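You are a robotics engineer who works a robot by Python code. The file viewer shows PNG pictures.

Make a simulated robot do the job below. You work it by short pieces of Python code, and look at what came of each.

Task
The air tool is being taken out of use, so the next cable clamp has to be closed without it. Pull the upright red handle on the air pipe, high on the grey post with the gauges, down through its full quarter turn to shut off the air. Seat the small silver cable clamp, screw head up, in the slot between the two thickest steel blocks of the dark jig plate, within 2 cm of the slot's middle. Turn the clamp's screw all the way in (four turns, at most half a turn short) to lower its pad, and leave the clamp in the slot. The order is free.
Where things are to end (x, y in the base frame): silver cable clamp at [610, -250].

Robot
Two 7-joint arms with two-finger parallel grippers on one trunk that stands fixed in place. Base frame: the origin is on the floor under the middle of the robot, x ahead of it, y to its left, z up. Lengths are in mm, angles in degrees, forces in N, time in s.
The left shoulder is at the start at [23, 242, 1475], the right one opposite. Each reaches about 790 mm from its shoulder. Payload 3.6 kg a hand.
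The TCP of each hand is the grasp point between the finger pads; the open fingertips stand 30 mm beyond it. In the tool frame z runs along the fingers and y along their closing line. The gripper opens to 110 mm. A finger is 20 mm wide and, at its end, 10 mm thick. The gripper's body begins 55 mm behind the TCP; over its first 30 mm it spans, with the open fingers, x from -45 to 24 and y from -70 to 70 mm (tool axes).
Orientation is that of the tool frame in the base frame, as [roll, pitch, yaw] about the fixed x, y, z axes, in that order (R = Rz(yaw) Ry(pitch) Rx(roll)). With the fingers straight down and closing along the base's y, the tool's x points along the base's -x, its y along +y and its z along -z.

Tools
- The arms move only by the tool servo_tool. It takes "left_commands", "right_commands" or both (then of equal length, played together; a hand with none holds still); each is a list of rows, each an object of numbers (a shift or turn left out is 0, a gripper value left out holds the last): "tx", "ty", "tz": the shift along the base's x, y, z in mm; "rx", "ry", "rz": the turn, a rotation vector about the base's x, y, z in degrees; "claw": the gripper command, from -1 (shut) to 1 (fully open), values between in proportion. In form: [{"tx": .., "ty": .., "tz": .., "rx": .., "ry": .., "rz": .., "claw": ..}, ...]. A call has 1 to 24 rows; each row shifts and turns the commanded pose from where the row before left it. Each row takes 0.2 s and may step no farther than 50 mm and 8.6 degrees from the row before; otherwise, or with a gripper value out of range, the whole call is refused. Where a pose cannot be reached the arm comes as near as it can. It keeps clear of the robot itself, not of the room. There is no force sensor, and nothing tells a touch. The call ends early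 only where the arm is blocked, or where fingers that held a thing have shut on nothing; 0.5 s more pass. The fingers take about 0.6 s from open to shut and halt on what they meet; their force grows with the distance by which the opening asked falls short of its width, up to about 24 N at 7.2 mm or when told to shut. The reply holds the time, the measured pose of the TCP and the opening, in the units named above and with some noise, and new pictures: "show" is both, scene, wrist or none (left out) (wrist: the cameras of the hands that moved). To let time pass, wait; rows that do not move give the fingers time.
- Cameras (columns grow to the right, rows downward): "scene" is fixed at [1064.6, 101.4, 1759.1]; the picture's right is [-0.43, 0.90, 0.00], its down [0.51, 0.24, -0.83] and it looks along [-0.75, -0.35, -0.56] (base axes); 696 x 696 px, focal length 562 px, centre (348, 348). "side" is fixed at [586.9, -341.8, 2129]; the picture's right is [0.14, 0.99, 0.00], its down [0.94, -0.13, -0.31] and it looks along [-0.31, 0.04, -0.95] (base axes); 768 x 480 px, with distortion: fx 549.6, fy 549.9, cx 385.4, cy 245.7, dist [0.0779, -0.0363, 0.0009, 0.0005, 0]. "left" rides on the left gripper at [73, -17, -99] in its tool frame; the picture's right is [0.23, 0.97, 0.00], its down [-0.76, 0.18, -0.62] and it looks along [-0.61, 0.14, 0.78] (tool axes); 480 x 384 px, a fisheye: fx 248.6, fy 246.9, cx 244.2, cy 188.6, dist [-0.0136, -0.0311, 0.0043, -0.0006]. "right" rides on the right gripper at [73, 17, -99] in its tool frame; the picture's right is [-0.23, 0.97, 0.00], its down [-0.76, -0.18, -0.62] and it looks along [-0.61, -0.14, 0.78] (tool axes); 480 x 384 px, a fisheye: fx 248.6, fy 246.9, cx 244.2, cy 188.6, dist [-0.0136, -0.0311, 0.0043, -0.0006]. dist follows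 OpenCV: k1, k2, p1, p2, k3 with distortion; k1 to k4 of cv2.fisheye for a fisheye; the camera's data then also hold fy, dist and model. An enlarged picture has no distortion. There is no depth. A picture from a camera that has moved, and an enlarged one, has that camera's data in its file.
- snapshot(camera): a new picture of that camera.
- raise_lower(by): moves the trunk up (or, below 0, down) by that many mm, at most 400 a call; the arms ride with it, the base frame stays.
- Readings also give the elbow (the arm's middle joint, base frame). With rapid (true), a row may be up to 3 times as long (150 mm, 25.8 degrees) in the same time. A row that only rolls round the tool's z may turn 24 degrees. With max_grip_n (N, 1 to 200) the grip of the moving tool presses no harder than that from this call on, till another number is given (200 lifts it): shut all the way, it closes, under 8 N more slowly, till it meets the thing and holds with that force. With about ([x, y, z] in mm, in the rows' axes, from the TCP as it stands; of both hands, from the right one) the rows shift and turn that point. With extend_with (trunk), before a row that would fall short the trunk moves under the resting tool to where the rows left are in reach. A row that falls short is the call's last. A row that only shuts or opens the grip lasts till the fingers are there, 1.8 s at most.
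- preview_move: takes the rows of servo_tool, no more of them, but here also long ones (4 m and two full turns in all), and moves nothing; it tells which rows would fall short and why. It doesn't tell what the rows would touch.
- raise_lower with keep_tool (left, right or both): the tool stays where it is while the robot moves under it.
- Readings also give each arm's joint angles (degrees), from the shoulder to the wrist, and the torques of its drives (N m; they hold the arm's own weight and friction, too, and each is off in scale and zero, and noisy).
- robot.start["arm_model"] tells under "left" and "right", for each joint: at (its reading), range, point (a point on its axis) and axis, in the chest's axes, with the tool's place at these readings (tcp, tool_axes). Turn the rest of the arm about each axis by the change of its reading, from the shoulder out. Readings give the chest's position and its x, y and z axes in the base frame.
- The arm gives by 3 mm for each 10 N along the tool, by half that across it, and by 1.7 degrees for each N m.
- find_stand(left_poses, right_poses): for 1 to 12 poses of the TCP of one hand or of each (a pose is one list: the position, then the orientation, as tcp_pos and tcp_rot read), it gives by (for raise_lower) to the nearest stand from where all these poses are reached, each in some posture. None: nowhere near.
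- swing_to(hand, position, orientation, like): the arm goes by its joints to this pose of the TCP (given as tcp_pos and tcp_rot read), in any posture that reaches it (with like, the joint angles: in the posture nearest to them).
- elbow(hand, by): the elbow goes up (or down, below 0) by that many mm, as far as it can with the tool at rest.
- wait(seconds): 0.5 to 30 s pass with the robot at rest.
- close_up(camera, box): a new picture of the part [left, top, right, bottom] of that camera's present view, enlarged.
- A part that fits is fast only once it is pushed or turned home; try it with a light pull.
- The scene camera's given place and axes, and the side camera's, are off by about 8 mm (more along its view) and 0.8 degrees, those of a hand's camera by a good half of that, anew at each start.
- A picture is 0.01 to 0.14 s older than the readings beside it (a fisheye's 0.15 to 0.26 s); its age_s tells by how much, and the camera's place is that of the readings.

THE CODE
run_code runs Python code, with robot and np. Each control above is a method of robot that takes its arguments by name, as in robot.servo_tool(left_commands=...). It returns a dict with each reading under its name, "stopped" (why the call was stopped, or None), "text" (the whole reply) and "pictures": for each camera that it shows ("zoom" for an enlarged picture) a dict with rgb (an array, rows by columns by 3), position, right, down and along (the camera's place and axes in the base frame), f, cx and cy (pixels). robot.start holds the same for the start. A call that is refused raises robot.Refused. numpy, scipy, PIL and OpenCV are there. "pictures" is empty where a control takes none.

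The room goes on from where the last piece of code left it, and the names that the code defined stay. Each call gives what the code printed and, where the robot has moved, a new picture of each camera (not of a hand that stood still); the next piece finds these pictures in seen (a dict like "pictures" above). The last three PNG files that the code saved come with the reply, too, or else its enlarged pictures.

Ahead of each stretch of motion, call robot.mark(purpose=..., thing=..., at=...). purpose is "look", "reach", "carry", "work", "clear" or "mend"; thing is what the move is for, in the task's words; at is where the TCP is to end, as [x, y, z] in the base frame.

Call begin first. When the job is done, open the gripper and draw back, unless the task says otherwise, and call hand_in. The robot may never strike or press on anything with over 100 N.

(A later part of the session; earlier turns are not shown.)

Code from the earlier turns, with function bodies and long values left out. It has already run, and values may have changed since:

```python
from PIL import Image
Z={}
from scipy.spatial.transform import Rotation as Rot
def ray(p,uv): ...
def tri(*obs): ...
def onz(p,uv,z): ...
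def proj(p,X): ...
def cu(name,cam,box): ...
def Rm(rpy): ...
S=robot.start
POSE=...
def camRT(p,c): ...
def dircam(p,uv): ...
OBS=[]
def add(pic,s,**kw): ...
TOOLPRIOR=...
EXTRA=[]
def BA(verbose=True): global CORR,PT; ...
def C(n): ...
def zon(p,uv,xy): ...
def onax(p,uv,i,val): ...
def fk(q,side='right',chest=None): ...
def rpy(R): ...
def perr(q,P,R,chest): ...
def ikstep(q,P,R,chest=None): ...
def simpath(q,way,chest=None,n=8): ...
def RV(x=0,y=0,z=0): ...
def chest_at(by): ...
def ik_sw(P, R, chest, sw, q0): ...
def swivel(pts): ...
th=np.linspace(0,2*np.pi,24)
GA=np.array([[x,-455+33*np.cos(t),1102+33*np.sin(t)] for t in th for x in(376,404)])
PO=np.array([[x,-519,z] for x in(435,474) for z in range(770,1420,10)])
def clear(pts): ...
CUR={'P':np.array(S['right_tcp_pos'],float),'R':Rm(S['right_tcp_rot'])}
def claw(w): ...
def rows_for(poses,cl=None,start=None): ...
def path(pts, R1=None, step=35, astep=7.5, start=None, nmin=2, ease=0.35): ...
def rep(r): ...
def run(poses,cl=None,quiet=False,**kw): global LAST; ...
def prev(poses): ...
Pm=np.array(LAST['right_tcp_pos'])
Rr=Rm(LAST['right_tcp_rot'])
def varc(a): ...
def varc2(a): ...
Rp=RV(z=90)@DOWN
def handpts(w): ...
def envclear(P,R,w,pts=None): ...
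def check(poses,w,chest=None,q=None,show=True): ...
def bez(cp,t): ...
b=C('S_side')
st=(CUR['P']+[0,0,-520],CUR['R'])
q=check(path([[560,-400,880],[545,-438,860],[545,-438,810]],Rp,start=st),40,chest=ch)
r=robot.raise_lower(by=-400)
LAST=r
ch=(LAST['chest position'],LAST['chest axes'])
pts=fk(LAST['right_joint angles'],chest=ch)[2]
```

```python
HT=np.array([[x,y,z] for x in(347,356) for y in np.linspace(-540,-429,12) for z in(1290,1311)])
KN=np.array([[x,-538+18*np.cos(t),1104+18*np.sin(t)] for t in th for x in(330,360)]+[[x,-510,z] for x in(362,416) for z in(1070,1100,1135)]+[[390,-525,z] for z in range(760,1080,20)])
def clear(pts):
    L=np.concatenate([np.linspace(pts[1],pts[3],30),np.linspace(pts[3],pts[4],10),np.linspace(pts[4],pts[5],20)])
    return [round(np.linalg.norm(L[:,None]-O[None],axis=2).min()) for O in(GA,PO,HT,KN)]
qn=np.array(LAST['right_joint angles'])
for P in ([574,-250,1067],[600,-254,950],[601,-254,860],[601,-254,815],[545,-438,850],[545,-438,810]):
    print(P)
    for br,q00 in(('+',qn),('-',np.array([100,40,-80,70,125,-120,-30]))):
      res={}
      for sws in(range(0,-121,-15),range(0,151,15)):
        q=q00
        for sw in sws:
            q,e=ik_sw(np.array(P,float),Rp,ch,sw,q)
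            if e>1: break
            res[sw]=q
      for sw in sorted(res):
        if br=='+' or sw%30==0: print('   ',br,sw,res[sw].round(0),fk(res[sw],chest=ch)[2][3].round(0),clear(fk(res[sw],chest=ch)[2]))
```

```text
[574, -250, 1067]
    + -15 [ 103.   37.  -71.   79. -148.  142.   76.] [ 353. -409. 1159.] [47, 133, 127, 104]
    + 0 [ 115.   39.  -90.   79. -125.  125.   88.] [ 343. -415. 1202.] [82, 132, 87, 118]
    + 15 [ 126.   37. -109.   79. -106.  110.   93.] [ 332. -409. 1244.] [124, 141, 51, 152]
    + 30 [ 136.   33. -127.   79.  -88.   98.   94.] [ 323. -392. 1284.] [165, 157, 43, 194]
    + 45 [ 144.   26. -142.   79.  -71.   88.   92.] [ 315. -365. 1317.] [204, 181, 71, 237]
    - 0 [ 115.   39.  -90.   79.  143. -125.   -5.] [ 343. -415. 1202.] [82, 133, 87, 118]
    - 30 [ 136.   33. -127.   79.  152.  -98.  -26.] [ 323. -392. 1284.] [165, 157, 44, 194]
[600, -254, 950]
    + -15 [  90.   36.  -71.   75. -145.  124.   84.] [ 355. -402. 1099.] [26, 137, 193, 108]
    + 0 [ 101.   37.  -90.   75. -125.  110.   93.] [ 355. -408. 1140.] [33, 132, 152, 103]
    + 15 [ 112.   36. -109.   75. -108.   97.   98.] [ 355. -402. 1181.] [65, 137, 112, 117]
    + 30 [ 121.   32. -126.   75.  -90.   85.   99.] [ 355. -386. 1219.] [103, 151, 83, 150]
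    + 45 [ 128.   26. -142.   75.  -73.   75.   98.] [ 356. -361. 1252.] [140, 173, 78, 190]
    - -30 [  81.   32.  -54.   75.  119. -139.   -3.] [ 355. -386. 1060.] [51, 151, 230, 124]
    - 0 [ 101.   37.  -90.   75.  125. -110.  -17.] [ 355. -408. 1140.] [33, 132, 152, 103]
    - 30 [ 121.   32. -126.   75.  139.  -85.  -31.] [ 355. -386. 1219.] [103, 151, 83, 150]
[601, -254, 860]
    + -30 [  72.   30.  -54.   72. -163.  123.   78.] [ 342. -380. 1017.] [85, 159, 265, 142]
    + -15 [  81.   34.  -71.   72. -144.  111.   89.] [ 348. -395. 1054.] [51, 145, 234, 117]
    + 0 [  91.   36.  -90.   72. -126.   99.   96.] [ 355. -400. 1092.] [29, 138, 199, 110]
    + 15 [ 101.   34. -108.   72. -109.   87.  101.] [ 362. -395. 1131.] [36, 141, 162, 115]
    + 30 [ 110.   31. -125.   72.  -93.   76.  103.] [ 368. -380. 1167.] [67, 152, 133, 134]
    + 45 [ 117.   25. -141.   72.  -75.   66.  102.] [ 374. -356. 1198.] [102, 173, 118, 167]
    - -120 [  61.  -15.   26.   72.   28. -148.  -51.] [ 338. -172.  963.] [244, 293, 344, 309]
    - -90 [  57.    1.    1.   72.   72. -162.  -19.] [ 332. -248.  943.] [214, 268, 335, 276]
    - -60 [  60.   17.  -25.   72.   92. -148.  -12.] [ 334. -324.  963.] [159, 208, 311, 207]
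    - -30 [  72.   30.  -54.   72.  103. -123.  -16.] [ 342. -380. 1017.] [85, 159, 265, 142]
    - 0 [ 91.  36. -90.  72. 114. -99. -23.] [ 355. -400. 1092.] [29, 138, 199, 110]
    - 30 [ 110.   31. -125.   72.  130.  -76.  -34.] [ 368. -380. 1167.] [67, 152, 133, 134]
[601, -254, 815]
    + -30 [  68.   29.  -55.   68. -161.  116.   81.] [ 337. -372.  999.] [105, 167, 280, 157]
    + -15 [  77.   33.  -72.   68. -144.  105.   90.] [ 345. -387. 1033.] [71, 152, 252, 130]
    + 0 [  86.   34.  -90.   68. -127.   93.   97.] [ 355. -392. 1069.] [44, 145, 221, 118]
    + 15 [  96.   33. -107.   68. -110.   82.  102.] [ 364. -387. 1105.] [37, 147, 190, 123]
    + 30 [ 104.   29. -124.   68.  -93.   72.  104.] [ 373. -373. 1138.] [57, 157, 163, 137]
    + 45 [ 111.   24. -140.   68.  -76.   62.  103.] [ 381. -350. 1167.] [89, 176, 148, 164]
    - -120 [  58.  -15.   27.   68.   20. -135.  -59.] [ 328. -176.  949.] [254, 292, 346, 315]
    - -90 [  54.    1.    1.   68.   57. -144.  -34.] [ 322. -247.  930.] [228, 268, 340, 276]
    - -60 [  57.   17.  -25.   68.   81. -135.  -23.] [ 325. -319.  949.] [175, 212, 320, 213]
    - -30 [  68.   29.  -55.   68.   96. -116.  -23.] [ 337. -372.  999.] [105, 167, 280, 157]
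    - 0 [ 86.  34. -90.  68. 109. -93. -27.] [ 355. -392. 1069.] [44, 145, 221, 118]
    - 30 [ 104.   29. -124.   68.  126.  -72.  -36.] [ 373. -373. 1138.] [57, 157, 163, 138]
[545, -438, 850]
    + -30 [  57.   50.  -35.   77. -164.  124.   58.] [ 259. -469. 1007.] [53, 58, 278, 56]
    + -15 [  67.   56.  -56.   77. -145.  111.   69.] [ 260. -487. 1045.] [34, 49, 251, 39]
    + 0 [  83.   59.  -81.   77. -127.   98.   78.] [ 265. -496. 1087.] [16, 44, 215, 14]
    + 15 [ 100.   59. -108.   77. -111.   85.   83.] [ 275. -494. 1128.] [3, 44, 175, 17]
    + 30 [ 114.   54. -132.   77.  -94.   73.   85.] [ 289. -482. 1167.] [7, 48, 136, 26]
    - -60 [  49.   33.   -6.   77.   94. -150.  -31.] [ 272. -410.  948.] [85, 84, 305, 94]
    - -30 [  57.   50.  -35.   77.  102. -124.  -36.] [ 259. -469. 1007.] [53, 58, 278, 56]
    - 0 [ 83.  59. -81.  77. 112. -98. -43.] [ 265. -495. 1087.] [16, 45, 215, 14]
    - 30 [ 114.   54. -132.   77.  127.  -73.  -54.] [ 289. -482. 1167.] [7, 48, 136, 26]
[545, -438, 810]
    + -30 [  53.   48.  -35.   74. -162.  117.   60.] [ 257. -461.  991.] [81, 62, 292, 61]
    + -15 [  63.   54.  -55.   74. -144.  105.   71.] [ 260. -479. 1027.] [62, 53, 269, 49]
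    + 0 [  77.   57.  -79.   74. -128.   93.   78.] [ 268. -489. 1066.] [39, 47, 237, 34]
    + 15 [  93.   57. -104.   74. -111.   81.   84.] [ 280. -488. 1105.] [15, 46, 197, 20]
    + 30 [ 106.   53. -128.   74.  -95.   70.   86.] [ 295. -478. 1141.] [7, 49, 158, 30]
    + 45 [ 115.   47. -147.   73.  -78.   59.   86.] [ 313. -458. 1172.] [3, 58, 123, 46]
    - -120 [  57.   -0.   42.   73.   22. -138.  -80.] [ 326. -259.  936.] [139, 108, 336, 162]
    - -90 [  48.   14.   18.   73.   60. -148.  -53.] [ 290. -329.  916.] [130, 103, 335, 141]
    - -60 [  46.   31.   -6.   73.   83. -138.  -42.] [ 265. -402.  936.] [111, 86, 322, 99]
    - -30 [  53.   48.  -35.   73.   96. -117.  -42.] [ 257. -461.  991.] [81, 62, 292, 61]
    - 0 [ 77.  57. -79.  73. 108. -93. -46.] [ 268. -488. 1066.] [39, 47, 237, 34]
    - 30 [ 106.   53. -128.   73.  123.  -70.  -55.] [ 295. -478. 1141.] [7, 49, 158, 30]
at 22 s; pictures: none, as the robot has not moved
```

```python
def ortho(R):
    U,_,V=np.linalg.svd(R);return U@V
def check2(poses,q=None,chest=None):
    q=np.array(LAST['right_joint angles']) if q is None else q
    chest=chest or (LAST['chest position'],LAST['chest axes'])
    for P,R in poses:
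        q,e=ikstep(q,P,R,chest);pts=fk(q,chest=chest)[2]
        print(P.round(0),q.round(0),round(e,1),'sw',round(swivel(pts)),'elbow',pts[3].round(0),clear(pts))
    return q
Pe=np.array([592.,-235,872])
qe,e=ik_sw(Pe,Rp,ch,-62,np.array([60,17,-25,72,92,-148,-12.]));print(qe,e)
q1=qn+np.array([-4,-20,4,0,40,-85,-10.])
n=13;ps=[]
for k in range(1,n+1):
    t=k/n;s=np.full(7,t-.25*np.sin(2*np.pi*t)/(2*np.pi));s[1]=1-(1-t)**1.6;s[0]=t**3
    P,R,_=fk(qn+(q1-qn)*s,chest=ch);ps.append((P,ortho(R)))
rows=rows_for(ps)
print([round(np.linalg.norm([r['tx'],r['ty'],r['tz']])) for r in rows],[round(float(np.linalg.norm([r['rx'],r['ry'],r['rz']])),1) for r in rows])
qs=check2(ps)
def swingcheck(qs,qe):
    A=fk(qs,chest=ch)[0];B=fk(qe,chest=ch)[0]
    for t in np.linspace(0,1,11):
        P,R,pts=fk(qs+(qe-qs)*t,chest=ch);u=np.clip((P-A)@(B-A)/((B-A)@(B-A)),0,1)
        print('  ',P.round(0),'dev',round(np.linalg.norm(P-A-u*(B-A))),'elbow',pts[3].round(0),clear(pts),'camz',round((P+R@[73,17,-99])[2]),envclear(P,R,40))
swingcheck(qs,qe)
check2(path([[570,-340,845],[545,-438,845],[545,-438,810]],Rp,start=(Pe,Rp)),q=qe)
```

```text
[  59.51   15.49  -23.77   75.82   98.73 -156.74   -2.09] 3.9227997806402634e-13
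[27, 27, 29, 30, 32, 33, 33, 32, 29, 25, 21, 16, 11] [6.8, 7.0, 7.4, 8.0, 8.4, 8.7, 8.6, 8.2, 7.4, 6.5, 5.6, 4.8, 4.3]
[ 584. -225. 1070.] [ 108.   36.  -78.   79. -136.  130.   81.] 0.0 sw -9 elbow [ 356. -401. 1177.] [63, 141, 114, 117]
[ 592. -200. 1073.] [ 107.   33.  -76.   79. -135.  126.   79.] 0.0 sw -11 elbow [ 363. -389. 1174.] [66, 148, 122, 127]
[ 600. -172. 1075.] [ 105.   31.  -74.   79. -135.  122.   78.] 0.0 sw -12 elbow [ 370. -378. 1169.] [70, 156, 132, 137]
[ 608. -143. 1080.] [ 104.   28.  -71.   79. -134.  117.   76.] 0.0 sw -15 elbow [ 376. -366. 1163.] [76, 165, 143, 148]
[ 615. -113. 1086.] [ 102.   26.  -68.   79. -133.  112.   74.] 0.0 sw -17 elbow [ 381. -353. 1156.] [82, 174, 155, 159]
[ 620.  -81. 1094.] [ 100.   23.  -65.   79. -132.  106.   72.] 0.0 sw -20 elbow [ 386. -341. 1148.] [91, 185, 169, 171]
[ 624.  -49. 1104.] [  98.   21.  -62.   79. -132.  101.   70.] 0.0 sw -24 elbow [ 390. -329. 1139.] [100, 196, 184, 183]
[ 625.  -20. 1115.] [  96.   18.  -58.   79. -131.   95.   69.] 0.0 sw -27 elbow [ 393. -316. 1130.] [109, 207, 199, 195]
[ 625.    7. 1127.] [  94.   16.  -55.   79. -130.   90.   67.] 0.0 sw -31 elbow [ 395. -304. 1121.] [119, 218, 212, 207]
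[ 624.   30. 1137.] [  93.   14.  -53.   79. -129.   85.   66.] 0.0 sw -34 elbow [ 396. -294. 1112.] [129, 229, 225, 218]
[ 622.   48. 1147.] [  91.   12.  -51.   79. -128.   81.   64.] 0.0 sw -36 elbow [ 397. -284. 1103.] [138, 238, 236, 227]
[ 621.   62. 1154.] [  89.   10.  -49.   79. -127.   77.   63.] 0.0 sw -39 elbow [ 397. -276. 1095.] [146, 246, 246, 235]
[ 622.   72. 1160.] [  87.    9.  -47.   79. -127.   74.   62.] 0.0 sw -42 elbow [ 396. -270. 1086.] [153, 252, 254, 241]
   [ 622.   72. 1160.] dev 0 elbow [ 396. -270. 1086.] [153, 252, 254, 241] camz 1187 332
   [ 619.   82. 1217.] dev 58 elbow [ 393. -274. 1072.] [151, 248, 261, 237] camz 1203 319
   [ 637.   54. 1273.] dev 115 elbow [ 389. -279. 1058.] [149, 245, 267, 233] camz 1218 305
   [ 678.   -7. 1302.] dev 171 elbow [ 384. -283. 1044.] [149, 241, 274, 229] camz 1211 292
   [ 729.  -83. 1282.] dev 222 elbow [ 379. -287. 1031.] [149, 238, 280, 227] camz 1176 279
   [ 768. -149. 1213.] dev 245 elbow [ 373. -292. 1018.] [151, 235, 286, 225] camz 1119 266
   [ 777. -193. 1116.] dev 226 elbow [ 366. -296. 1005.] [153, 233, 293, 223] camz 1060 254
   [ 750. -212. 1019.] dev 175 elbow [ 359. -301.  993.] [157, 231, 299, 223] camz 1018 242
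   [ 697. -217.  944.] dev 108 elbow [ 351. -305.  981.] [161, 229, 304, 223] camz 995 230
   [ 638. -223.  898.] dev 46 elbow [ 343. -310.  969.] [165, 225, 310, 221] camz 984 219
   [ 592. -235.  872.] dev 0 elbow [ 334. -314.  958.] [169, 221, 315, 218] camz 971 208
[ 588. -256.  867.] [  58.   18.  -22.   77.   99. -157.   -4.] 0.0 sw -62 elbow [ 326. -326.  953.] [162, 208, 316, 207]
[ 582. -281.  862.] [  56.   20.  -20.   78.   98. -156.   -7.] 0.0 sw -62 elbow [ 318. -338.  949.] [152, 193, 317, 194]
[ 576. -310.  856.] [  54.   22.  -17.   79.   97. -155.  -12.] 0.0 sw -62 elbow [ 308. -352.  944.] [140, 175, 318, 177]
[ 568. -343.  850.] [  52.   25.  -13.   79.   95. -154.  -17.] 0.0 sw -62 elbow [ 297. -366.  941.] [127, 156, 319, 157]
[ 560. -376.  844.] [  50.   27.  -10.   79.   93. -152.  -23.] 0.0 sw -62 elbow [ 287. -379.  939.] [114, 135, 320, 138]
[ 554. -403.  837.] [  48.   29.   -7.   77.   90. -149.  -29.] 0.0 sw -62 elbow [ 279. -389.  938.] [107, 116, 320, 122]
[ 549. -421.  830.] [  47.   30.   -6.   76.   88. -146.  -34.] 0.0 sw -62 elbow [ 273. -396.  938.] [104, 101, 321, 110]
[ 547. -432.  823.] [  47.   31.   -5.   75.   86. -143.  -38.] 0.0 sw -62 elbow [ 269. -399.  937.] [105, 92, 321, 104]
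[ 545. -437.  817.] [  46.   31.   -4.   74.   84. -141.  -40.] 0.0 sw -61 elbow [ 267. -400.  936.] [108, 88, 322, 101]
[ 545. -438.  810.] [  46.   31.   -4.   73.   82. -138.  -42.] 0.0 sw -61 elbow [ 266. -400.  935.] [112, 87, 323, 100]
at 22 s; pictures: none, as the robot has not moved
```

```python
for d in([-2,-12,2,0,45,-128,-10.],):
    q1=qn+np.array(d)
    n=19;ps=[]
    for k in range(1,n+1):
        t=k/n;s=np.full(7,t-.15*np.sin(2*np.pi*t)/(2*np.pi));s[1]=1-(1-t)**3;s[0]=t**3
        P,R,_=fk(qn+(q1-qn)*s,chest=ch);ps.append((P,ortho(R)))
    rows=rows_for(ps)
    print([round(np.linalg.norm([r['tx'],r['ty'],r['tz']])) for r in rows],[round(float(np.linalg.norm([r['rx'],r['ry'],r['rz']])),1) for r in rows])
    qs=check2(ps)
    swingcheck(qs,qe)
print(prev(ps))
```

```text
[23, 22, 22, 23, 23, 24, 24, 24, 24, 24, 23, 22, 21, 20, 18, 17, 16, 15, 14] [6.8, 6.7, 6.7, 6.8, 6.9, 7.1, 7.2, 7.3, 7.3, 7.3, 7.1, 6.9, 6.6, 6.3, 5.9, 5.6, 5.3, 5.1, 5.0]
[ 586. -232. 1070.] [ 108.   36.  -78.   79. -136.  129.   81.] 0.0 sw -9 elbow [ 354. -404. 1177.] [62, 139, 114, 114]
[ 598. -213. 1072.] [ 107.   35.  -76.   79. -136.  125.   79.] 0.0 sw -11 elbow [ 360. -395. 1173.] [62, 144, 121, 121]
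[ 609. -194. 1074.] [ 105.   33.  -74.   79. -136.  121.   78.] 0.0 sw -12 elbow [ 365. -388. 1168.] [63, 149, 128, 127]
[ 620. -175. 1078.] [ 104.   31.  -72.   79. -136.  116.   77.] 0.0 sw -14 elbow [ 369. -380. 1163.] [65, 154, 136, 133]
[ 631. -155. 1084.] [ 103.   30.  -69.   79. -136.  111.   75.] 0.0 sw -16 elbow [ 373. -373. 1158.] [67, 159, 145, 140]
[ 641. -135. 1091.] [ 101.   28.  -67.   79. -136.  106.   74.] 0.0 sw -19 elbow [ 376. -366. 1152.] [69, 164, 154, 146]
[ 650. -115. 1100.] [ 100.   27.  -64.   79. -135.  101.   72.] 0.0 sw -21 elbow [ 379. -359. 1145.] [73, 170, 163, 153]
[ 659.  -95. 1111.] [  98.   25.  -61.   79. -135.   95.   71.] 0.0 sw -24 elbow [ 382. -352. 1138.] [77, 175, 172, 159]
[ 666.  -76. 1124.] [  96.   24.  -58.   79. -134.   89.   69.] 0.0 sw -27 elbow [ 384. -345. 1131.] [81, 181, 182, 167]
[ 672.  -58. 1139.] [  95.   22.  -55.   79. -134.   83.   68.] 0.0 sw -30 elbow [ 386. -338. 1123.] [86, 187, 192, 174]
[ 676.  -42. 1155.] [  93.   21.  -53.   79. -133.   78.   66.] 0.0 sw -33 elbow [ 388. -331. 1116.] [92, 193, 202, 181]
[ 679.  -29. 1172.] [  92.   19.  -50.   79. -132.   72.   64.] 0.0 sw -36 elbow [ 389. -325. 1108.] [98, 200, 211, 187]
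[ 681.  -18. 1190.] [  90.   18.  -47.   79. -131.   67.   62.] 0.0 sw -39 elbow [ 390. -318. 1101.] [105, 206, 220, 194]
[ 682.   -9. 1208.] [  89.   17.  -44.   79. -129.   62.   60.] 0.0 sw -42 elbow [ 391. -312. 1095.] [111, 212, 228, 200]
[ 683.   -3. 1225.] [  87.   15.  -42.   79. -128.   57.   58.] 0.0 sw -44 elbow [ 391. -306. 1088.] [118, 218, 235, 206]
[ 682.    1. 1241.] [  86.   14.  -40.   79. -127.   52.   56.] 0.0 sw -47 elbow [ 391. -300. 1082.] [124, 223, 242, 212]
[ 681.    3. 1257.] [  85.   13.  -37.   79. -125.   48.   54.] 0.0 sw -49 elbow [ 391. -294. 1077.] [131, 229, 248, 217]
[ 680.    3. 1272.] [  84.   12.  -35.   79. -123.   44.   51.] 0.0 sw -52 elbow [ 391. -289. 1071.] [137, 235, 254, 223]
[ 679.    1. 1285.] [  83.   11.  -33.   79. -121.   40.   48.] 0.0 sw -54 elbow [ 390. -283. 1066.] [143, 240, 260, 228]
   [ 679.    1. 1285.] dev 0 elbow [ 390. -283. 1066.] [143, 240, 260, 228] camz 1274 288
   [ 677.  -24. 1322.] dev 44 elbow [ 387. -286. 1054.] [143, 238, 266, 226] camz 1273 278
   [ 693.  -77. 1339.] dev 95 elbow [ 383. -289. 1042.] [143, 235, 272, 223] camz 1257 268
   [ 723. -141. 1322.] dev 150 elbow [ 378. -293. 1031.] [145, 234, 278, 222] camz 1219 259
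   [ 755. -200. 1266.] dev 191 elbow [ 373. -296. 1020.] [146, 232, 284, 220] camz 1164 250
   [ 773. -239. 1182.] dev 204 elbow [ 368. -299. 1009.] [149, 230, 290, 220] camz 1104 242
   [ 767. -255. 1087.] dev 187 elbow [ 362. -302.  998.] [153, 229, 295, 220] camz 1053 234
   [ 735. -252. 1001.] dev 145 elbow [ 355. -305.  988.] [156, 228, 301, 221] camz 1018 227
   [ 686. -242.  937.] dev 92 elbow [ 349. -308.  977.] [160, 226, 306, 221] camz 999 220
   [ 634. -235.  896.] dev 40 elbow [ 341. -311.  968.] [165, 223, 311, 220] camz 986 214
   [ 592. -235.  872.] dev 0 elbow [ 334. -314.  958.] [169, 221, 315, 218] camz 971 208
every row is in reach
at 22 s; pictures: scene, side
```

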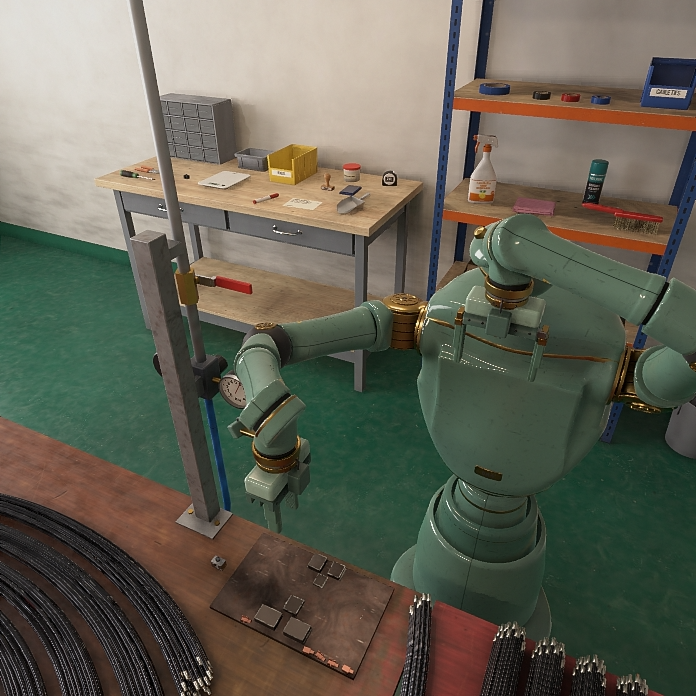

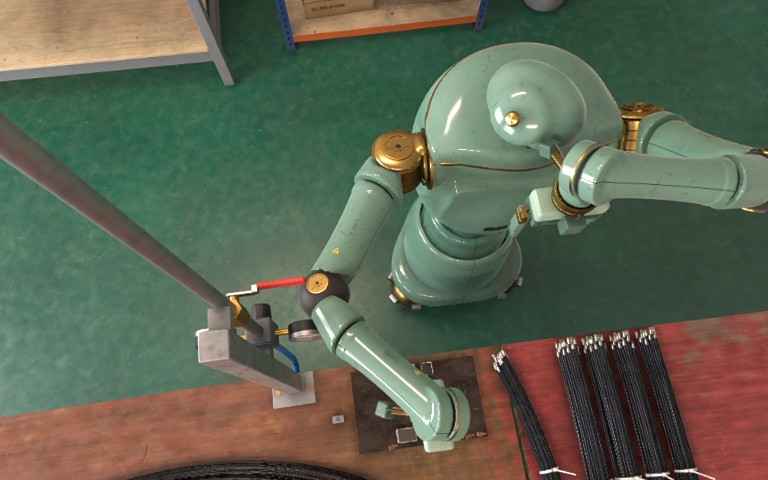

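```python
P0,R0=CUR['P'],CUR['R'];W0=P0-190*R0[:,2]
qt=np.array([76,12,-33,79,-105,12,40.])
P1,R1,_=fk(qt,chest=ch);R1=ortho(R1);W1=P1-190*R1[:,2];rv=Rot.from_matrix(R1@R0.T).as_rotvec();print(P1,W1,np.degrees(rv))
n=19;ps=[]
for k in range(1,n+1):
    t=k/n
    W=bez([W0,W0+[5,135,20],W1+[0,10,25],W1],t);g=bez([[0],[0.08],[.75],[1]],t)[0]
    R=Rot.from_rotvec(rv*g).as_matrix()@R0;ps.append((W+190*R[:,2],R))
rows=rows_for(ps)
print([round(np.linalg.norm([r['tx'],r['ty'],r['tz']])) for r in rows],[round(float(np.linalg.norm([r['rx'],r['ry'],r['rz']])),1) for r in rows])
qs=check2(ps);swingcheck(qs,qe);print(prev(ps))
```

```text
[ 697.93  -45.62 1286.95] [ 579.28 -161.29 1193.98] [  27.08 -120.33   37.55]
[23, 23, 23, 24, 25, 25, 25, 25, 25, 24, 24, 23, 22, 21, 20, 19, 18, 16, 14] [2.2, 3.4, 4.4, 5.4, 6.2, 6.9, 7.4, 7.9, 8.3, 8.5, 8.6, 8.6, 8.5, 8.3, 8.0, 7.5, 7.0, 6.3, 5.5]
[ 582. -229. 1069.] [ 108.   36.  -78.   79. -137.  132.   85.] 0.0 sw -9 elbow [ 356. -401. 1177.] [63, 140, 115, 117]
[ 593. -209. 1071.] [ 107.   33.  -76.   78. -138.  129.   87.] 0.0 sw -11 elbow [ 363. -390. 1174.] [65, 148, 122, 126]
[ 607. -190. 1073.] [ 106.   31.  -74.   78. -139.  125.   89.] 0.0 sw -12 elbow [ 369. -379. 1169.] [69, 155, 131, 136]
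[ 623. -173. 1076.] [ 104.   29.  -72.   77. -140.  120.   91.] 0.0 sw -14 elbow [ 374. -369. 1164.] [73, 162, 141, 144]
[ 641. -157. 1081.] [ 103.   27.  -70.   77. -142.  114.   93.] 0.0 sw -16 elbow [ 378. -361. 1157.] [77, 168, 151, 152]
[ 660. -142. 1087.] [ 101.   26.  -67.   76. -144.  108.   94.] 0.0 sw -19 elbow [ 382. -353. 1150.] [80, 175, 161, 159]
[ 679. -127. 1096.] [  99.   24.  -65.   76. -146.  101.   95.] 0.0 sw -21 elbow [ 384. -346. 1142.] [84, 180, 172, 166]
[ 697. -114. 1107.] [  97.   23.  -62.   76. -148.   93.   96.] 0.0 sw -24 elbow [ 386. -340. 1133.] [87, 186, 183, 172]
[ 714. -101. 1121.] [  95.   22.  -59.   76. -150.   85.   97.] 0.0 sw -27 elbow [ 388. -334. 1124.] [91, 191, 193, 178]
[ 727.  -89. 1138.] [  93.   21.  -57.   76. -152.   77.   98.] 0.0 sw -29 elbow [ 388. -330. 1115.] [94, 195, 203, 183]
[ 737.  -79. 1157.] [  91.   20.  -54.   76. -154.   68.   98.] 0.0 sw -32 elbow [ 389. -325. 1105.] [98, 199, 213, 187]
[ 743.  -69. 1176.] [  89.   19.  -51.   77. -155.   59.   98.] 0.0 sw -35 elbow [ 388. -321. 1095.] [102, 203, 223, 190]
[ 745.  -62. 1197.] [  87.   18.  -49.   77. -156.   51.   98.] 0.0 sw -38 elbow [ 388. -318. 1086.] [106, 207, 231, 194]
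[ 743.  -56. 1216.] [  85.   17.  -47.   77. -155.   42.   98.] 0.0 sw -40 elbow [ 387. -315. 1077.] [110, 210, 239, 197]
[ 738.  -51. 1235.] [  84.   17.  -45.   78. -154.   33.   97.] 0.0 sw -42 elbow [ 385. -313. 1069.] [113, 211, 245, 198]
[ 730.  -48. 1251.] [  83.   17.  -44.   78. -152.   25.   96.] 0.0 sw -43 elbow [ 384. -314. 1064.] [114, 212, 249, 198]
[ 720.  -46. 1266.] [  82.   17.  -44.   78. -149.   16.   96.] 0.0 sw -42 elbow [ 383. -316. 1061.] [112, 209, 249, 195]
[ 709.  -46. 1278.] [  82.   18.  -45.   79. -147.    8.   96.] 0.0 sw -41 elbow [ 382. -320. 1060.] [109, 206, 249, 191]
[ 698.  -46. 1287.] [  82.   19.  -46.   79. -146.    2.   97.] 0.0 sw -40 elbow [ 381. -323. 1060.] [105, 203, 248, 188]
   [ 698.  -46. 1287.] dev 0 elbow [ 381. -323. 1060.] [105, 203, 248, 188] camz 1245 266
   [ 683.  -72. 1313.] dev 40 elbow [ 378. -322. 1049.] [110, 205, 256, 189] camz 1242 260
   [ 685. -127. 1326.] dev 91 elbow [ 374. -321. 1039.] [115, 207, 263, 192] camz 1228 254
   [ 703. -197. 1309.] dev 147 elbow [ 371. -320. 1028.] [121, 209, 271, 194] camz 1194 248
   [ 726. -261. 1257.] dev 191 elbow [ 367. -319. 1018.] [127, 211, 278, 198] camz 1143 242
   [ 741. -305. 1176.] dev 209 elbow [ 362. -318. 1007.] [134, 213, 285, 202] camz 1087 236
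   [ 737. -320. 1083.] dev 196 elbow [ 357. -318.  997.] [141, 216, 292, 206] camz 1041 230
   [ 714. -310.  998.] dev 156 elbow [ 352. -317.  987.] [148, 218, 298, 211] camz 1014 224
   [ 675. -285.  934.] dev 102 elbow [ 346. -316.  977.] [155, 219, 304, 214] camz 1000 210
   [ 631. -258.  894.] dev 47 elbow [ 340. -315.  968.] [162, 220, 310, 216] camz 990 203
   [ 592. -235.  872.] dev 0 elbow [ 334. -314.  958.] [169, 221, 315, 218] camz 971 208
every row is in reach
at 22 s; pictures: scene, side
```

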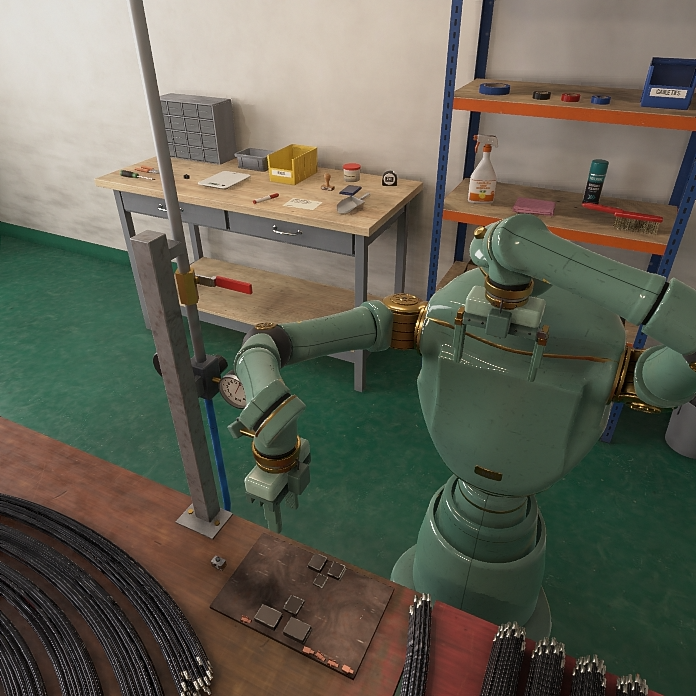

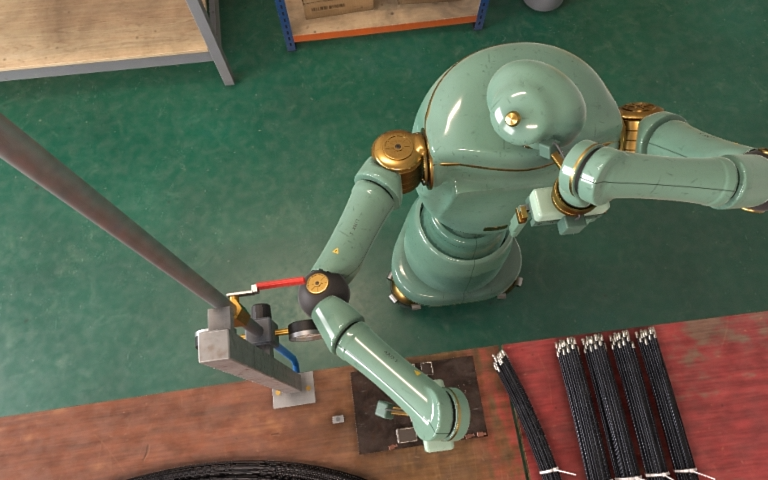

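```python
qt=np.array([78,9,-35,79,-112,25,42.])
P1,R1,_=fk(qt,chest=ch);R1=ortho(R1);W1=P1-190*R1[:,2];rv=Rot.from_matrix(R1@R0.T).as_rotvec()
n=19;ps=[]
for k in range(1,n+1):
    t=k/n
    W=bez([W0,W0+[8,140,25],W1+[0,0,25],W1],t);g=bez([[0],[0.1],[.72],[1]],t)[0]
    R=Rot.from_rotvec(rv*g).as_matrix()@R0;ps.append((W+190*R[:,2],R))
rows=rows_for(ps)
print(W1,max(np.linalg.norm([r['rx'],r['ry'],r['rz']]) for r in rows),prev(ps))
def state():
    c=(LAST['chest position'],LAST['chest axes']);pts=fk(LAST['right_joint angles'],chest=c)[2]
    print('  sw',round(swivel(pts)),'clear',clear(pts));return clear(pts)
robot.mark(purpose="mend",thing="silver cable clamp",at=Pe.tolist())
r=run(ps[:6]);c=state()
if r['stopped'] is None and c[0]>80:
    r=run(ps[6:]);state()
    ch=(LAST['chest position'],LAST['chest axes'])
    swingcheck(np.array(LAST['right_joint angles']),qe)
```

```text
[ 571.61 -130.55 1206.92] 8.149236095691968 every row is in reach
stop None t 24.1 tcp [651.9, -129.3, 1091.4] [-155.0, 4.5, -78.2] w 40.4
  cmd [ 653.3 -129.6 1089.9] rot err [-0.3  0.2 -0.2] q [102.1, 24.5, -67.6, 75.6, -141.9, 109.0, 92.1] tau [22.31, 0.42, 5.49, 0.96, -0.24, -0.32, -0.04] elbow [386.3, -344.5, 1153.5] chest [68.7, -0.9, 1142.9]
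  sw -18 clear [88, 180, 159, 166]
stop None t 27.8 tcp [680.3, 11.5, 1270.7] [-69.3, -19.1, -44.7] w 40.4
  cmd [ 680.4   12.  1269.8] rot err [ 0.3  0.  -0.2] q [87.0, 17.7, -52.8, 79.3, -108.7, 10.2, 61.7] tau [22.85, -1.52, 5.7, 2.39, 0.0, -0.51, -0.11] elbow [387.7, -315.0, 1081.5] chest [69.3, -0.0, 1142.2]
  sw -34 clear [110, 210, 236, 198]
   [ 679.   13. 1273.] dev 0 elbow [ 388. -314. 1082.] [110, 210, 236, 198] camz 1249 292
   [ 684.  -24. 1305.] dev 49 elbow [ 385. -314. 1069.] [112, 211, 245, 198] camz 1245 284
   [ 705.  -83. 1313.] dev 107 elbow [ 382. -314. 1056.] [116, 212, 255, 198] camz 1224 276
   [ 733. -149. 1288.] dev 161 elbow [ 378. -313. 1043.] [121, 213, 264, 199] camz 1186 268
   [ 757. -207. 1230.] dev 195 elbow [ 373. -313. 1030.] [126, 215, 272, 201] camz 1136 259
   [ 765. -246. 1150.] dev 202 elbow [ 368. -313. 1017.] [132, 216, 280, 204] camz 1085 251
   [ 752. -263. 1064.] dev 181 elbow [ 363. -313. 1005.] [140, 218, 288, 207] camz 1044 242
   [ 720. -262.  987.] dev 139 elbow [ 356. -313.  992.] [148, 220, 296, 212] camz 1018 233
   [ 675. -252.  930.] dev 88 elbow [ 349. -313.  980.] [155, 221, 303, 216] camz 1002 221
   [ 630. -241.  894.] dev 39 elbow [ 342. -313.  969.] [163, 222, 310, 217] camz 988 211
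   [ 592. -234.  871.] dev 0 elbow [ 334. -313.  957.] [170, 221, 316, 218] camz 970 209
at 28 s; pictures: scene, right, side
```

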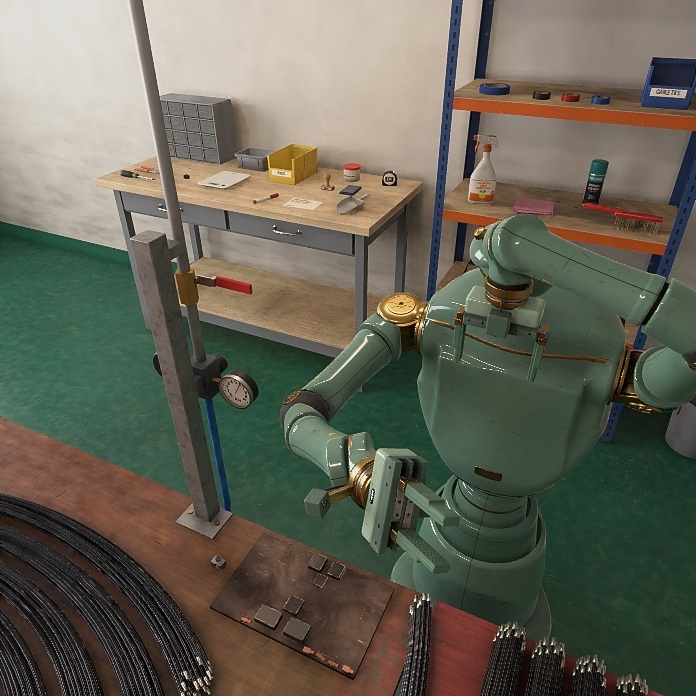

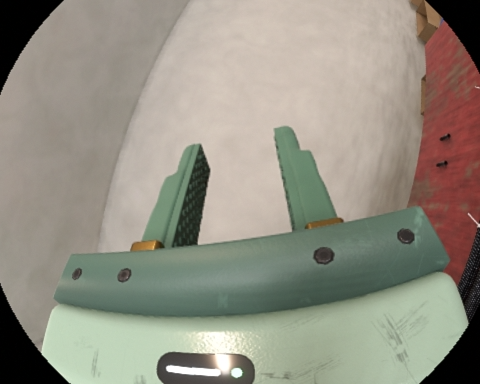

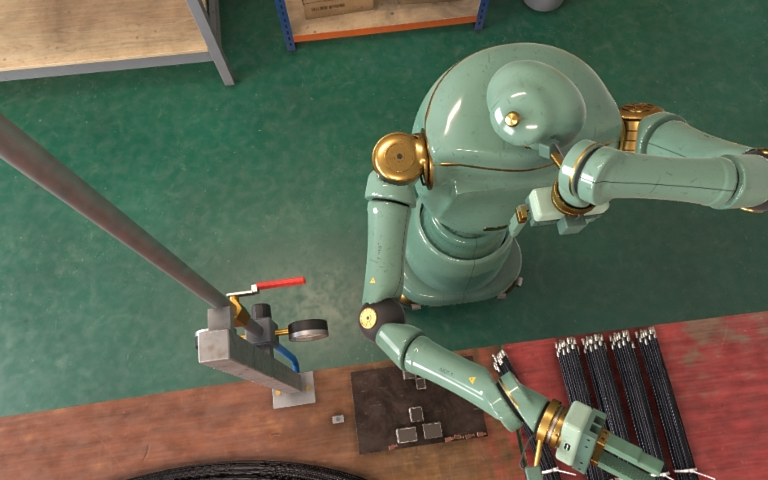

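```python
Pe=np.array([640.,-255,885]);Re=RV(y=-18)@Rp
qe2,e=ik_sw(Pe,Re,ch,-80,qe);print(qe2,e,rpy(Re))
swingcheck(np.array(LAST['right_joint angles']),qe2)
check2(path([[570,-320,850],[545,-438,850],[545,-438,830]],Rp,start=(Pe,Re)),q=qe2)
```

```text
[  54.86    7.22   -6.76   79.69   58.12 -132.05  -36.14] 5.829336530576611e-13 [-162.    0.  -90.]
   [ 679.   13. 1273.] dev 0 elbow [ 388. -314. 1082.] [110, 210, 236, 198] camz 1249 292
   [ 679.  -19. 1308.] dev 48 elbow [ 386. -310. 1067.] [117, 215, 248, 201] camz 1255 285
   [ 693.  -72. 1325.] dev 101 elbow [ 383. -306. 1051.] [125, 219, 260, 206] camz 1246 278
   [ 714. -135. 1316.] dev 152 elbow [ 378. -302. 1036.] [134, 224, 272, 211] camz 1220 269
   [ 737. -196. 1277.] dev 187 elbow [ 373. -298. 1021.] [143, 229, 283, 218] camz 1181 259
   [ 752. -245. 1213.] dev 199 elbow [ 367. -295. 1006.] [154, 234, 293, 225] camz 1136 248
   [ 755. -275. 1136.] dev 187 elbow [ 361. -291.  991.] [165, 240, 302, 233] camz 1094 236
   [ 743. -286. 1056.] dev 153 elbow [ 353. -287.  977.] [175, 244, 311, 240] camz 1058 224
   [ 716. -282.  984.] dev 105 elbow [ 344. -284.  962.] [183, 247, 319, 245] camz 1029 211
   [ 680. -269.  927.] dev 52 elbow [ 335. -281.  949.] [190, 248, 327, 249] camz 1002 199
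   [ 640. -255.  885.] dev 0 elbow [ 324. -277.  935.] [194, 247, 333, 251] camz 974 187
[ 626. -269.  878.] [  53.    8.   -5.   82.   60. -135.  -36.] 0.0 sw -81 elbow [ 315. -282.  926.] [188, 239, 336, 244]
[ 612. -287.  872.] [  50.    9.   -2.   85.   63. -139.  -35.] 0.0 sw -82 elbow [ 306. -289.  918.] [178, 229, 338, 234]
[ 596. -310.  865.] [  48.   10.    1.   87.   66. -143.  -35.] 0.0 sw -82 elbow [ 297. -297.  912.] [164, 211, 331, 220]
[ 580. -340.  858.] [  47.   12.    5.   88.   70. -148.  -36.] 0.0 sw -83 elbow [ 289. -308.  908.] [146, 186, 321, 200]
[ 566. -371.  852.] [  46.   14.    8.   87.   73. -151.  -36.] 0.0 sw -83 elbow [ 284. -321.  907.] [129, 157, 314, 176]
[ 556. -399.  847.] [  46.   16.   10.   84.   75. -154.  -38.] 0.0 sw -83 elbow [ 282. -334.  910.] [117, 131, 312, 156]
[ 550. -419.  842.] [  46.   18.   11.   82.   76. -155.  -39.] 0.0 sw -82 elbow [ 281. -344.  914.] [110, 113, 314, 141]
[ 547. -431.  838.] [  47.   19.   12.   79.   76. -155.  -40.] 0.0 sw -81 elbow [ 282. -350.  918.] [109, 103, 318, 132]
[ 545. -436.  834.] [  47.   20.   12.   77.   76. -155.  -41.] 0.0 sw -81 elbow [ 284. -353.  921.] [111, 99, 322, 129]
[ 545. -438.  830.] [  48.   20.   11.   75.   76. -155.  -41.] 0.0 sw -81 elbow [ 286. -354.  923.] [114, 98, 326, 128]
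at 28 s; pictures: none, as the robot has not moved
```

```python
Pe=np.array([668.,-240,892]);Re=RV(y=-28)@Rp
qe2,e=ik_sw(Pe,Re,ch,-82,qe2);print(qe2,e)
swingcheck(np.array(LAST['right_joint angles']),qe2)
r=robot.swing_to(hand="right",position=Pe.tolist(),orientation=rpy(Re).tolist(),like=qe2.tolist());LAST=r
CUR['P'],CUR['R']=Pe,Re
rep(r);state()
```

```text
[  53.86    4.82   -6.41   80.27   44.97 -115.97  -45.82] 3.2898097128082463e-12
   [ 679.   13. 1273.] dev 0 elbow [ 388. -314. 1082.] [110, 210, 236, 198] camz 1249 292
   [ 678.  -14. 1305.] dev 42 elbow [ 386. -309. 1066.] [118, 216, 249, 203] camz 1255 287
   [ 690.  -60. 1321.] dev 88 elbow [ 383. -303. 1050.] [127, 222, 262, 209] camz 1248 280
   [ 709. -115. 1315.] dev 134 elbow [ 379. -298. 1034.] [138, 228, 274, 215] camz 1226 272
   [ 731. -171. 1284.] dev 169 elbow [ 373. -293. 1019.] [149, 234, 286, 223] camz 1191 263
   [ 750. -219. 1229.] dev 185 elbow [ 367. -288. 1003.] [161, 241, 296, 232] camz 1150 253
   [ 758. -252. 1159.] dev 179 elbow [ 360. -283.  988.] [173, 247, 306, 241] camz 1108 242
   [ 754. -268. 1081.] dev 152 elbow [ 352. -279.  973.] [186, 254, 315, 250] camz 1069 231
   [ 735. -268. 1007.] dev 109 elbow [ 343. -274.  958.] [195, 258, 324, 256] camz 1035 219
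   [ 705. -257.  943.] dev 56 elbow [ 332. -269.  944.] [203, 261, 331, 261] camz 1004 207
   [ 668. -240.  892.] dev 0 elbow [ 321. -264.  930.] [208, 261, 337, 264] camz 971 196
stop None t 32.2 tcp [667.7, -240.2, 892.8] [-151.8, 0.2, -90.1] w 40.4
  cmd [ 668. -240.  892.] rot err [ 0.2 -0.2 -0.1] q [53.8, 5.2, -6.9, 80.8, 45.8, -116.3, -45.0] tau [21.77, 0.31, 0.97, 5.64, -0.1, 0.17, -0.11] elbow [322.3, -265.7, 929.5] chest [69.2, -0.1, 1142.4]
  sw -81 clear [207, 260, 337, 263]
at 32 s; pictures: scene, right, side
```

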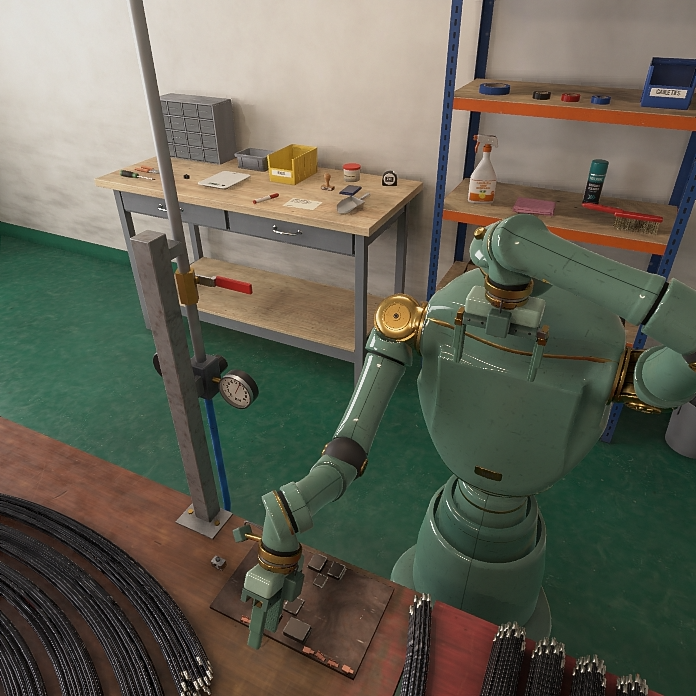

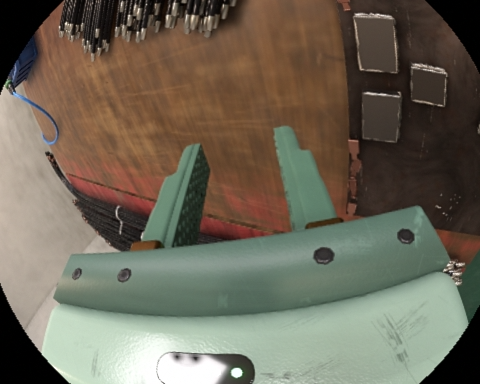

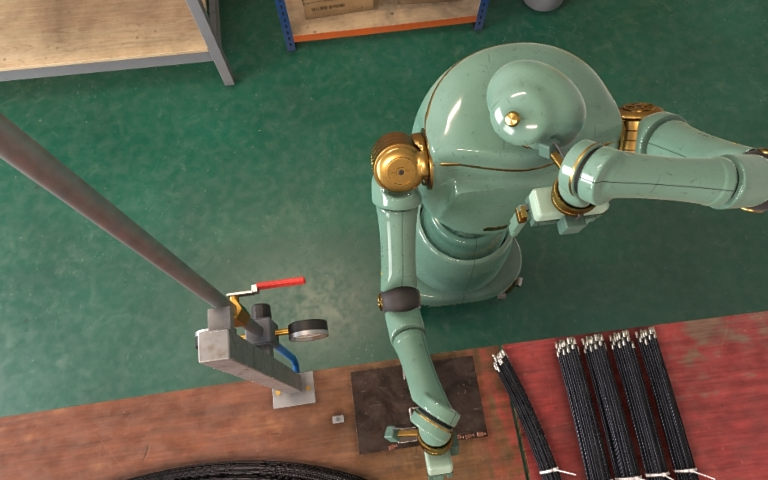

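```python
for i in range(3):
    s=robot.snapshot(camera="right");print([k for k in s.keys()][:8],s['pictures']['right']['position'],s['pictures']['right']['along']*100)
POSE['R1']=(np.array(LAST['right_tcp_pos']),Rm(LAST['right_tcp_rot']))
cu("r1_blk","right",[325,5,470,150]);cu("r1_f","right",[175,95,305,225]);cu("sc1_h","scene",[220,565,310,655])
```

```text
['stopped', 'text', 'taken', 'pictures'] [ 605.6 -312.9  970.6] [ 49.56  60.88 -61.95]
['stopped', 'text', 'taken', 'pictures'] [ 605.6 -312.9  970.6] [ 49.56  60.88 -61.95]
['stopped', 'text', 'taken', 'pictures'] [ 605.6 -312.9  970.6] [ 49.56  60.88 -61.95]
at 32 s; pictures: r1_blk.png, r1_f.png, sc1_h.png
```

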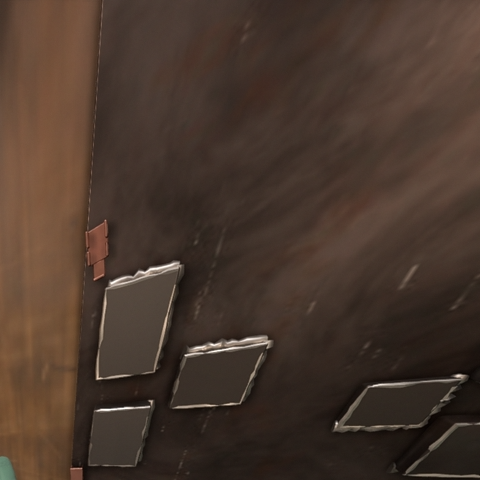

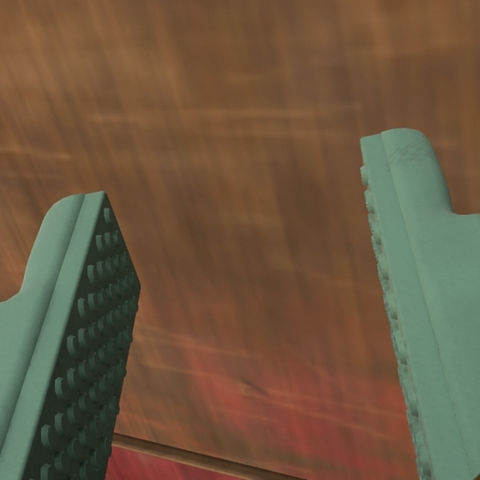

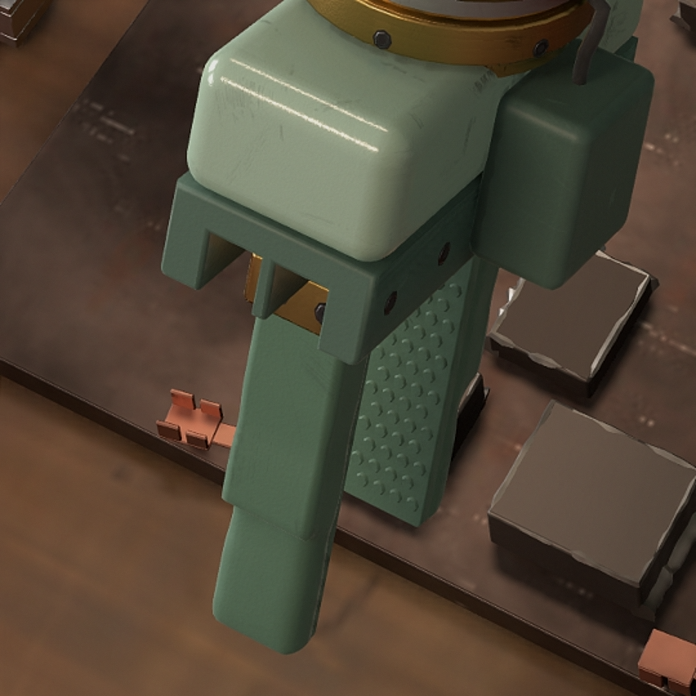

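```python
add('sc_slot',3,A_mp=(348,264),A_pp=(269,394),A_pm=(86,304),B_mm=(430,294),B_mp=(613,378),B_pp=(535,517),B_pm=(354,428),C_pp=(474,271))
add('sd_slot',3,A_mp=(338,261),A_pp=(355,386),A_pm=(183,411),B_mm=(411,242),B_mp=(578,218),B_pp=(596,346),B_pm=(431,371),C_pp=(417,197))
add('r1_blk',1,A_mp=(156,373),A_pp=(95,379),A_pm=(105,285),B_mm=(149,404),B_mp=(136,466),B_pp=(88,466),B_pm=(93,409),C_pp=(171,408))
add('r1_f',2,g_pm__R1=(105,191),g_mm__R1=(141,286),g_pp__R1=(360,138))
add('sc1_h',4,s1__R1=(391,303),s2__R1=(444,253),g_mp__R1=(419,527))
POSE['Rv']=(Pm,Rr)
add('r_v3',2,h_pm__Rv=(105,246),h_mm__Rv=(134,321),h_pp__Rv=(370,191))
add('r_v3',3,t_mp=(324,211))
add('sd_v3',3,h_pm__Rv=(254,188),h_mm__Rv=(236,181),h_mp__Rv=(400,161))
add('sc_v3',3,s1__Rv=(301,67),s2__Rv=(346,74),s3__Rv=(458,93),s4__Rv=(505,100),h_pp__Rv=(335,298),h_mp__Rv=(325,252))
for k in('pm','mm','pp','mp'):
    v=TOOLPRIOR['f_'+k][0]
    TOOLPRIOR['g_'+k]=([v[0],np.sign(v[1])*21,30],10);TOOLPRIOR['h_'+k]=([v[0],np.sign(v[1])*28,30],10)
def fing(P):
    r=[]
    for k in('pm','mm','pp','mp'):
        s=1 if k[1]=='p' else -1
        r+=list((P['g_'+k]-P['f_'+k]+[0,s*(110-40.4)/2,0])/.2)+list((P['h_'+k]-P['f_'+k]+[0,s*(110-54.7)/2,0])/.2)
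    r+=list((P['f_pm']*[1,-1,1]-P['f_pp'])/.15)+list((P['f_mm']*[-1,-1,1]-P['f_pp'])/.15)+list((P['f_mp']*[-1,1,1]-P['f_pp'])/.15)
    return r
EXTRA.append(fing)
BA()
```

```text
scene [-0.09 -0.49 -0.09 -0.24 -7.11 -1.81] [0.07 0.08 0.03 1.35 1.35 0.55]
side [ 0.35  0.15 -0.07  3.68 -3.4  -3.84] [0.05 0.05 0.05 0.79 0.72 0.66]
right [-0.09  0.32 -0.54  2.98 -0.05  5.26] [0.06 0.05 0.09 0.19 0.35 0.53]
left [-0.35 -0.21  0.31 -1.15  1.02  5.72] [0.14 0.13 0.14 2.14 2.16 2.69]
A_mp [ 590.26 -264.5   778.87] [0.51 0.42 1.29]
A_pm [ 619.78 -307.6   778.06] [0.49 0.39 1.35]
A_pp [ 619.87 -264.85  778.5 ] [0.5  0.43 1.21]
B_mm [ 589.01 -246.93  778.32] [0.51 0.45 1.23]
B_mp [ 588.45 -205.73  778.86] [0.52 0.49 1.13]
B_pm [ 618.85 -246.48  778.6 ] [0.5  0.45 1.16]
B_pp [ 618.67 -205.76  779.42] [0.51 0.48 1.11]
C_pp [ 578.22 -242.97  773.75] [0.53 0.45 1.25]
bolt [ 468.81 -504.67  768.97] [0.8  0.83 1.75]
c_mm [ 541.52 -453.23  776.11] [0.64 0.58 1.31]
c_mp [ 541.62 -427.55  776.64] [0.63 0.56 1.3 ]
c_pm [ 556.91 -453.26  776.36] [0.63 0.58 1.3 ]
c_pp [ 556.85 -427.57  776.11] [0.62 0.56 1.29]
f_mm [ -9.66 -55.51  29.52] [0.16 0.19 0.39]
f_mp [-9.66 55.34 29.62] [0.16 0.19 0.4 ]
f_pm [  9.57 -55.53  29.48] [0.16 0.19 0.4 ]
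f_pp [ 9.63 55.52 29.58] [0.13 0.17 0.39]
g_mm [ -9.69 -20.2   29.66] [0.23 0.24 0.44]
g_mp [-9.67 20.56 29.6 ] [0.25 0.28 0.44]
g_pm [  9.53 -20.17  29.64] [0.23 0.24 0.44]
g_pp [ 9.7  21.45 29.6 ] [0.21 0.22 0.43]
h_mm [ -9.7  -27.86  29.48] [0.24 0.25 0.43]
h_mp [-9.66 27.74 29.58] [0.25 0.27 0.43]
h_pm [  9.64 -27.84  29.51] [0.24 0.25 0.43]
h_pp [ 9.72 28.22 29.6 ] [0.22 0.23 0.43]
head [ 548.78 -440.47  782.65] [0.59 0.53 1.19]
lev_bot [ 359.55 -531.33 1290.85] [0.53 0.56 0.82]
p_mm [ 446.57 -400.57  766.39] [0.71 0.65 1.16]
p_mp [ 446.41 -100.06  766.31] [0.7  0.58 1.18]
p_pm [ 632.09 -400.52  766.39] [0.64 0.61 1.17]
p_pp [ 631.85 -100.11  766.47] [0.6  0.53 1.17]
s1 [-23.33 -45.95 -64.62] [0.35 0.29 0.48]
s2 [-23.31 -25.18 -64.6 ] [0.37 0.31 0.5 ]
s3 [-23.33  25.15 -64.6 ] [0.39 0.32 0.5 ]
s4 [-23.35  45.9  -64.62] [0.39 0.31 0.5 ]
t_mm [ 435.23 -558.72 1419.36] [1.02 1.05 1.18]
t_mp [ 435.93 -520.06 1419.83] [0.61 0.53 0.66]
t_pm [ 474.22 -558.24 1419.64] [0.64 0.66 0.78]
t_pp [ 474.51 -520.74 1419.6 ] [0.64 0.62 0.77]
rms 0.9651263149889556 [('p_pp', 'r_jig', array([-1. , -2.6])), ('f_pm@R0', 'r_f1', array([ 3.6, -2.9])), ('f_mm@R0', 'r_f1', array([ 3.2, -1.3])), ('f_pp@R0', 'r_f2', array([ 4.3, -1.1])), ('f_mp@R0', 'r_f2', array([ 3.2, -0.2])), ('g_pm@R1', 'r1_f', array([-4.5,  1.4])), ('g_mm@R1', 'r1_f', array([-4.5,  1.4])), ('g_pp@R1', 'r1_f', array([-5.4,  1.5])), ('h_pp@Rv', 'r_v3', array([-3.4,  1.9]))]
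at 32 s; pictures: none, as the robot has not moved
```

```python
def toolcam(n):
    # corrected hand camera in the tool frame
    p=dict(Z[n]);s=S['pictures']['right'];P,R=POSE['R0']
    p['position']=np.array([73,17,-99.]);
    p['position']=R.T@(s['position']-P)
    for k in('right','down','along'): p[k]=R.T@s[k]
    return C(p)
for o in OBS:
    if '@' in o[0] and Z[o[1]]['cam']=='right': print(o[0],o[1],onz(toolcam(o[1]),o[2],29.6))
for n,k in(('r_f1','R0'),('r_v3','Rv'),('r1_f','R1')):
    P,R=POSE[k];print(R.T@(Z[n]['position']-P),R.T@Z[n]['along']*100,R.T@Z[n]['right']*100,Z[n]['f'],Z[n]['cx'],Z[n]['cy'])
# compare the enlarged pictures with the raw fisheye
for n,uvs in(('r_f1',[(245,189),(340,356)]),('r_f2',[(146,153),(141,347)]),('r1_f',[(105,191),(141,286),(360,138)])):
    q=dict(S['pictures']['right']);q.update(position=np.zeros(3),right=[1,0,0],down=[0,1,0],along=[0,0,1])
    print(n,[proj(q,dircam(Z[n],uv))[0].round(1) for uv in uvs])
im=np.concatenate([S['pictures']['right']['rgb'][100:200,130:370],seen['right']['rgb'][100:200,130:370]],0) if 'right' in seen else None
Image.fromarray(im).resize((960,800),Image.BICUBIC).save('raw.png')
```

```text
f_pm@R0 r_f1 [  8.92 -56.93  29.6 ]
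f_mm@R0 r_f1 [ -9.93 -56.65  29.6 ]
f_pp@R0 r_f2 [ 9.54 54.47 29.6 ]
f_mp@R0 r_f2 [-9.54 54.45 29.6 ]
g_pm@R1 r1_f [  9.18 -22.12  29.6 ]
g_mm@R1 r1_f [-10.04 -21.99  29.6 ]
g_pp@R1 r1_f [ 9.41 19.79 29.6 ]
h_pm@Rv r_v3 [  9.19 -29.28  29.6 ]
h_mm@Rv r_v3 [-10.71 -29.65  29.6 ]
h_pp@Rv r_v3 [ 9.48 27.18 29.6 ]
[ 72.47  14.47 -98.45] [-60.87 -14.26  78.05] [-22.68  97.39   0.1 ] 1624.8 910.0 414.5
[  73.58   16.27 -100.49] [-60.54 -13.93  78.36] [-22.63  97.4   -0.17] 653.3 253.6 361.9
[ 72.54  17.73 -98.07] [-60.75 -14.21  78.15] [-22.86  97.35  -0.06] 847.7 256.3 349.7
r_f1 [array([148.5, 156.4]), array([160.5, 180.1])]
r_f2 [array([334.3, 118.9]), array([335.3, 147.8])]
r1_f [array([200.8, 143.4]), array([210.7, 170.2]), array([273.8, 128.5])]
at 32 s; pictures: raw.png
```

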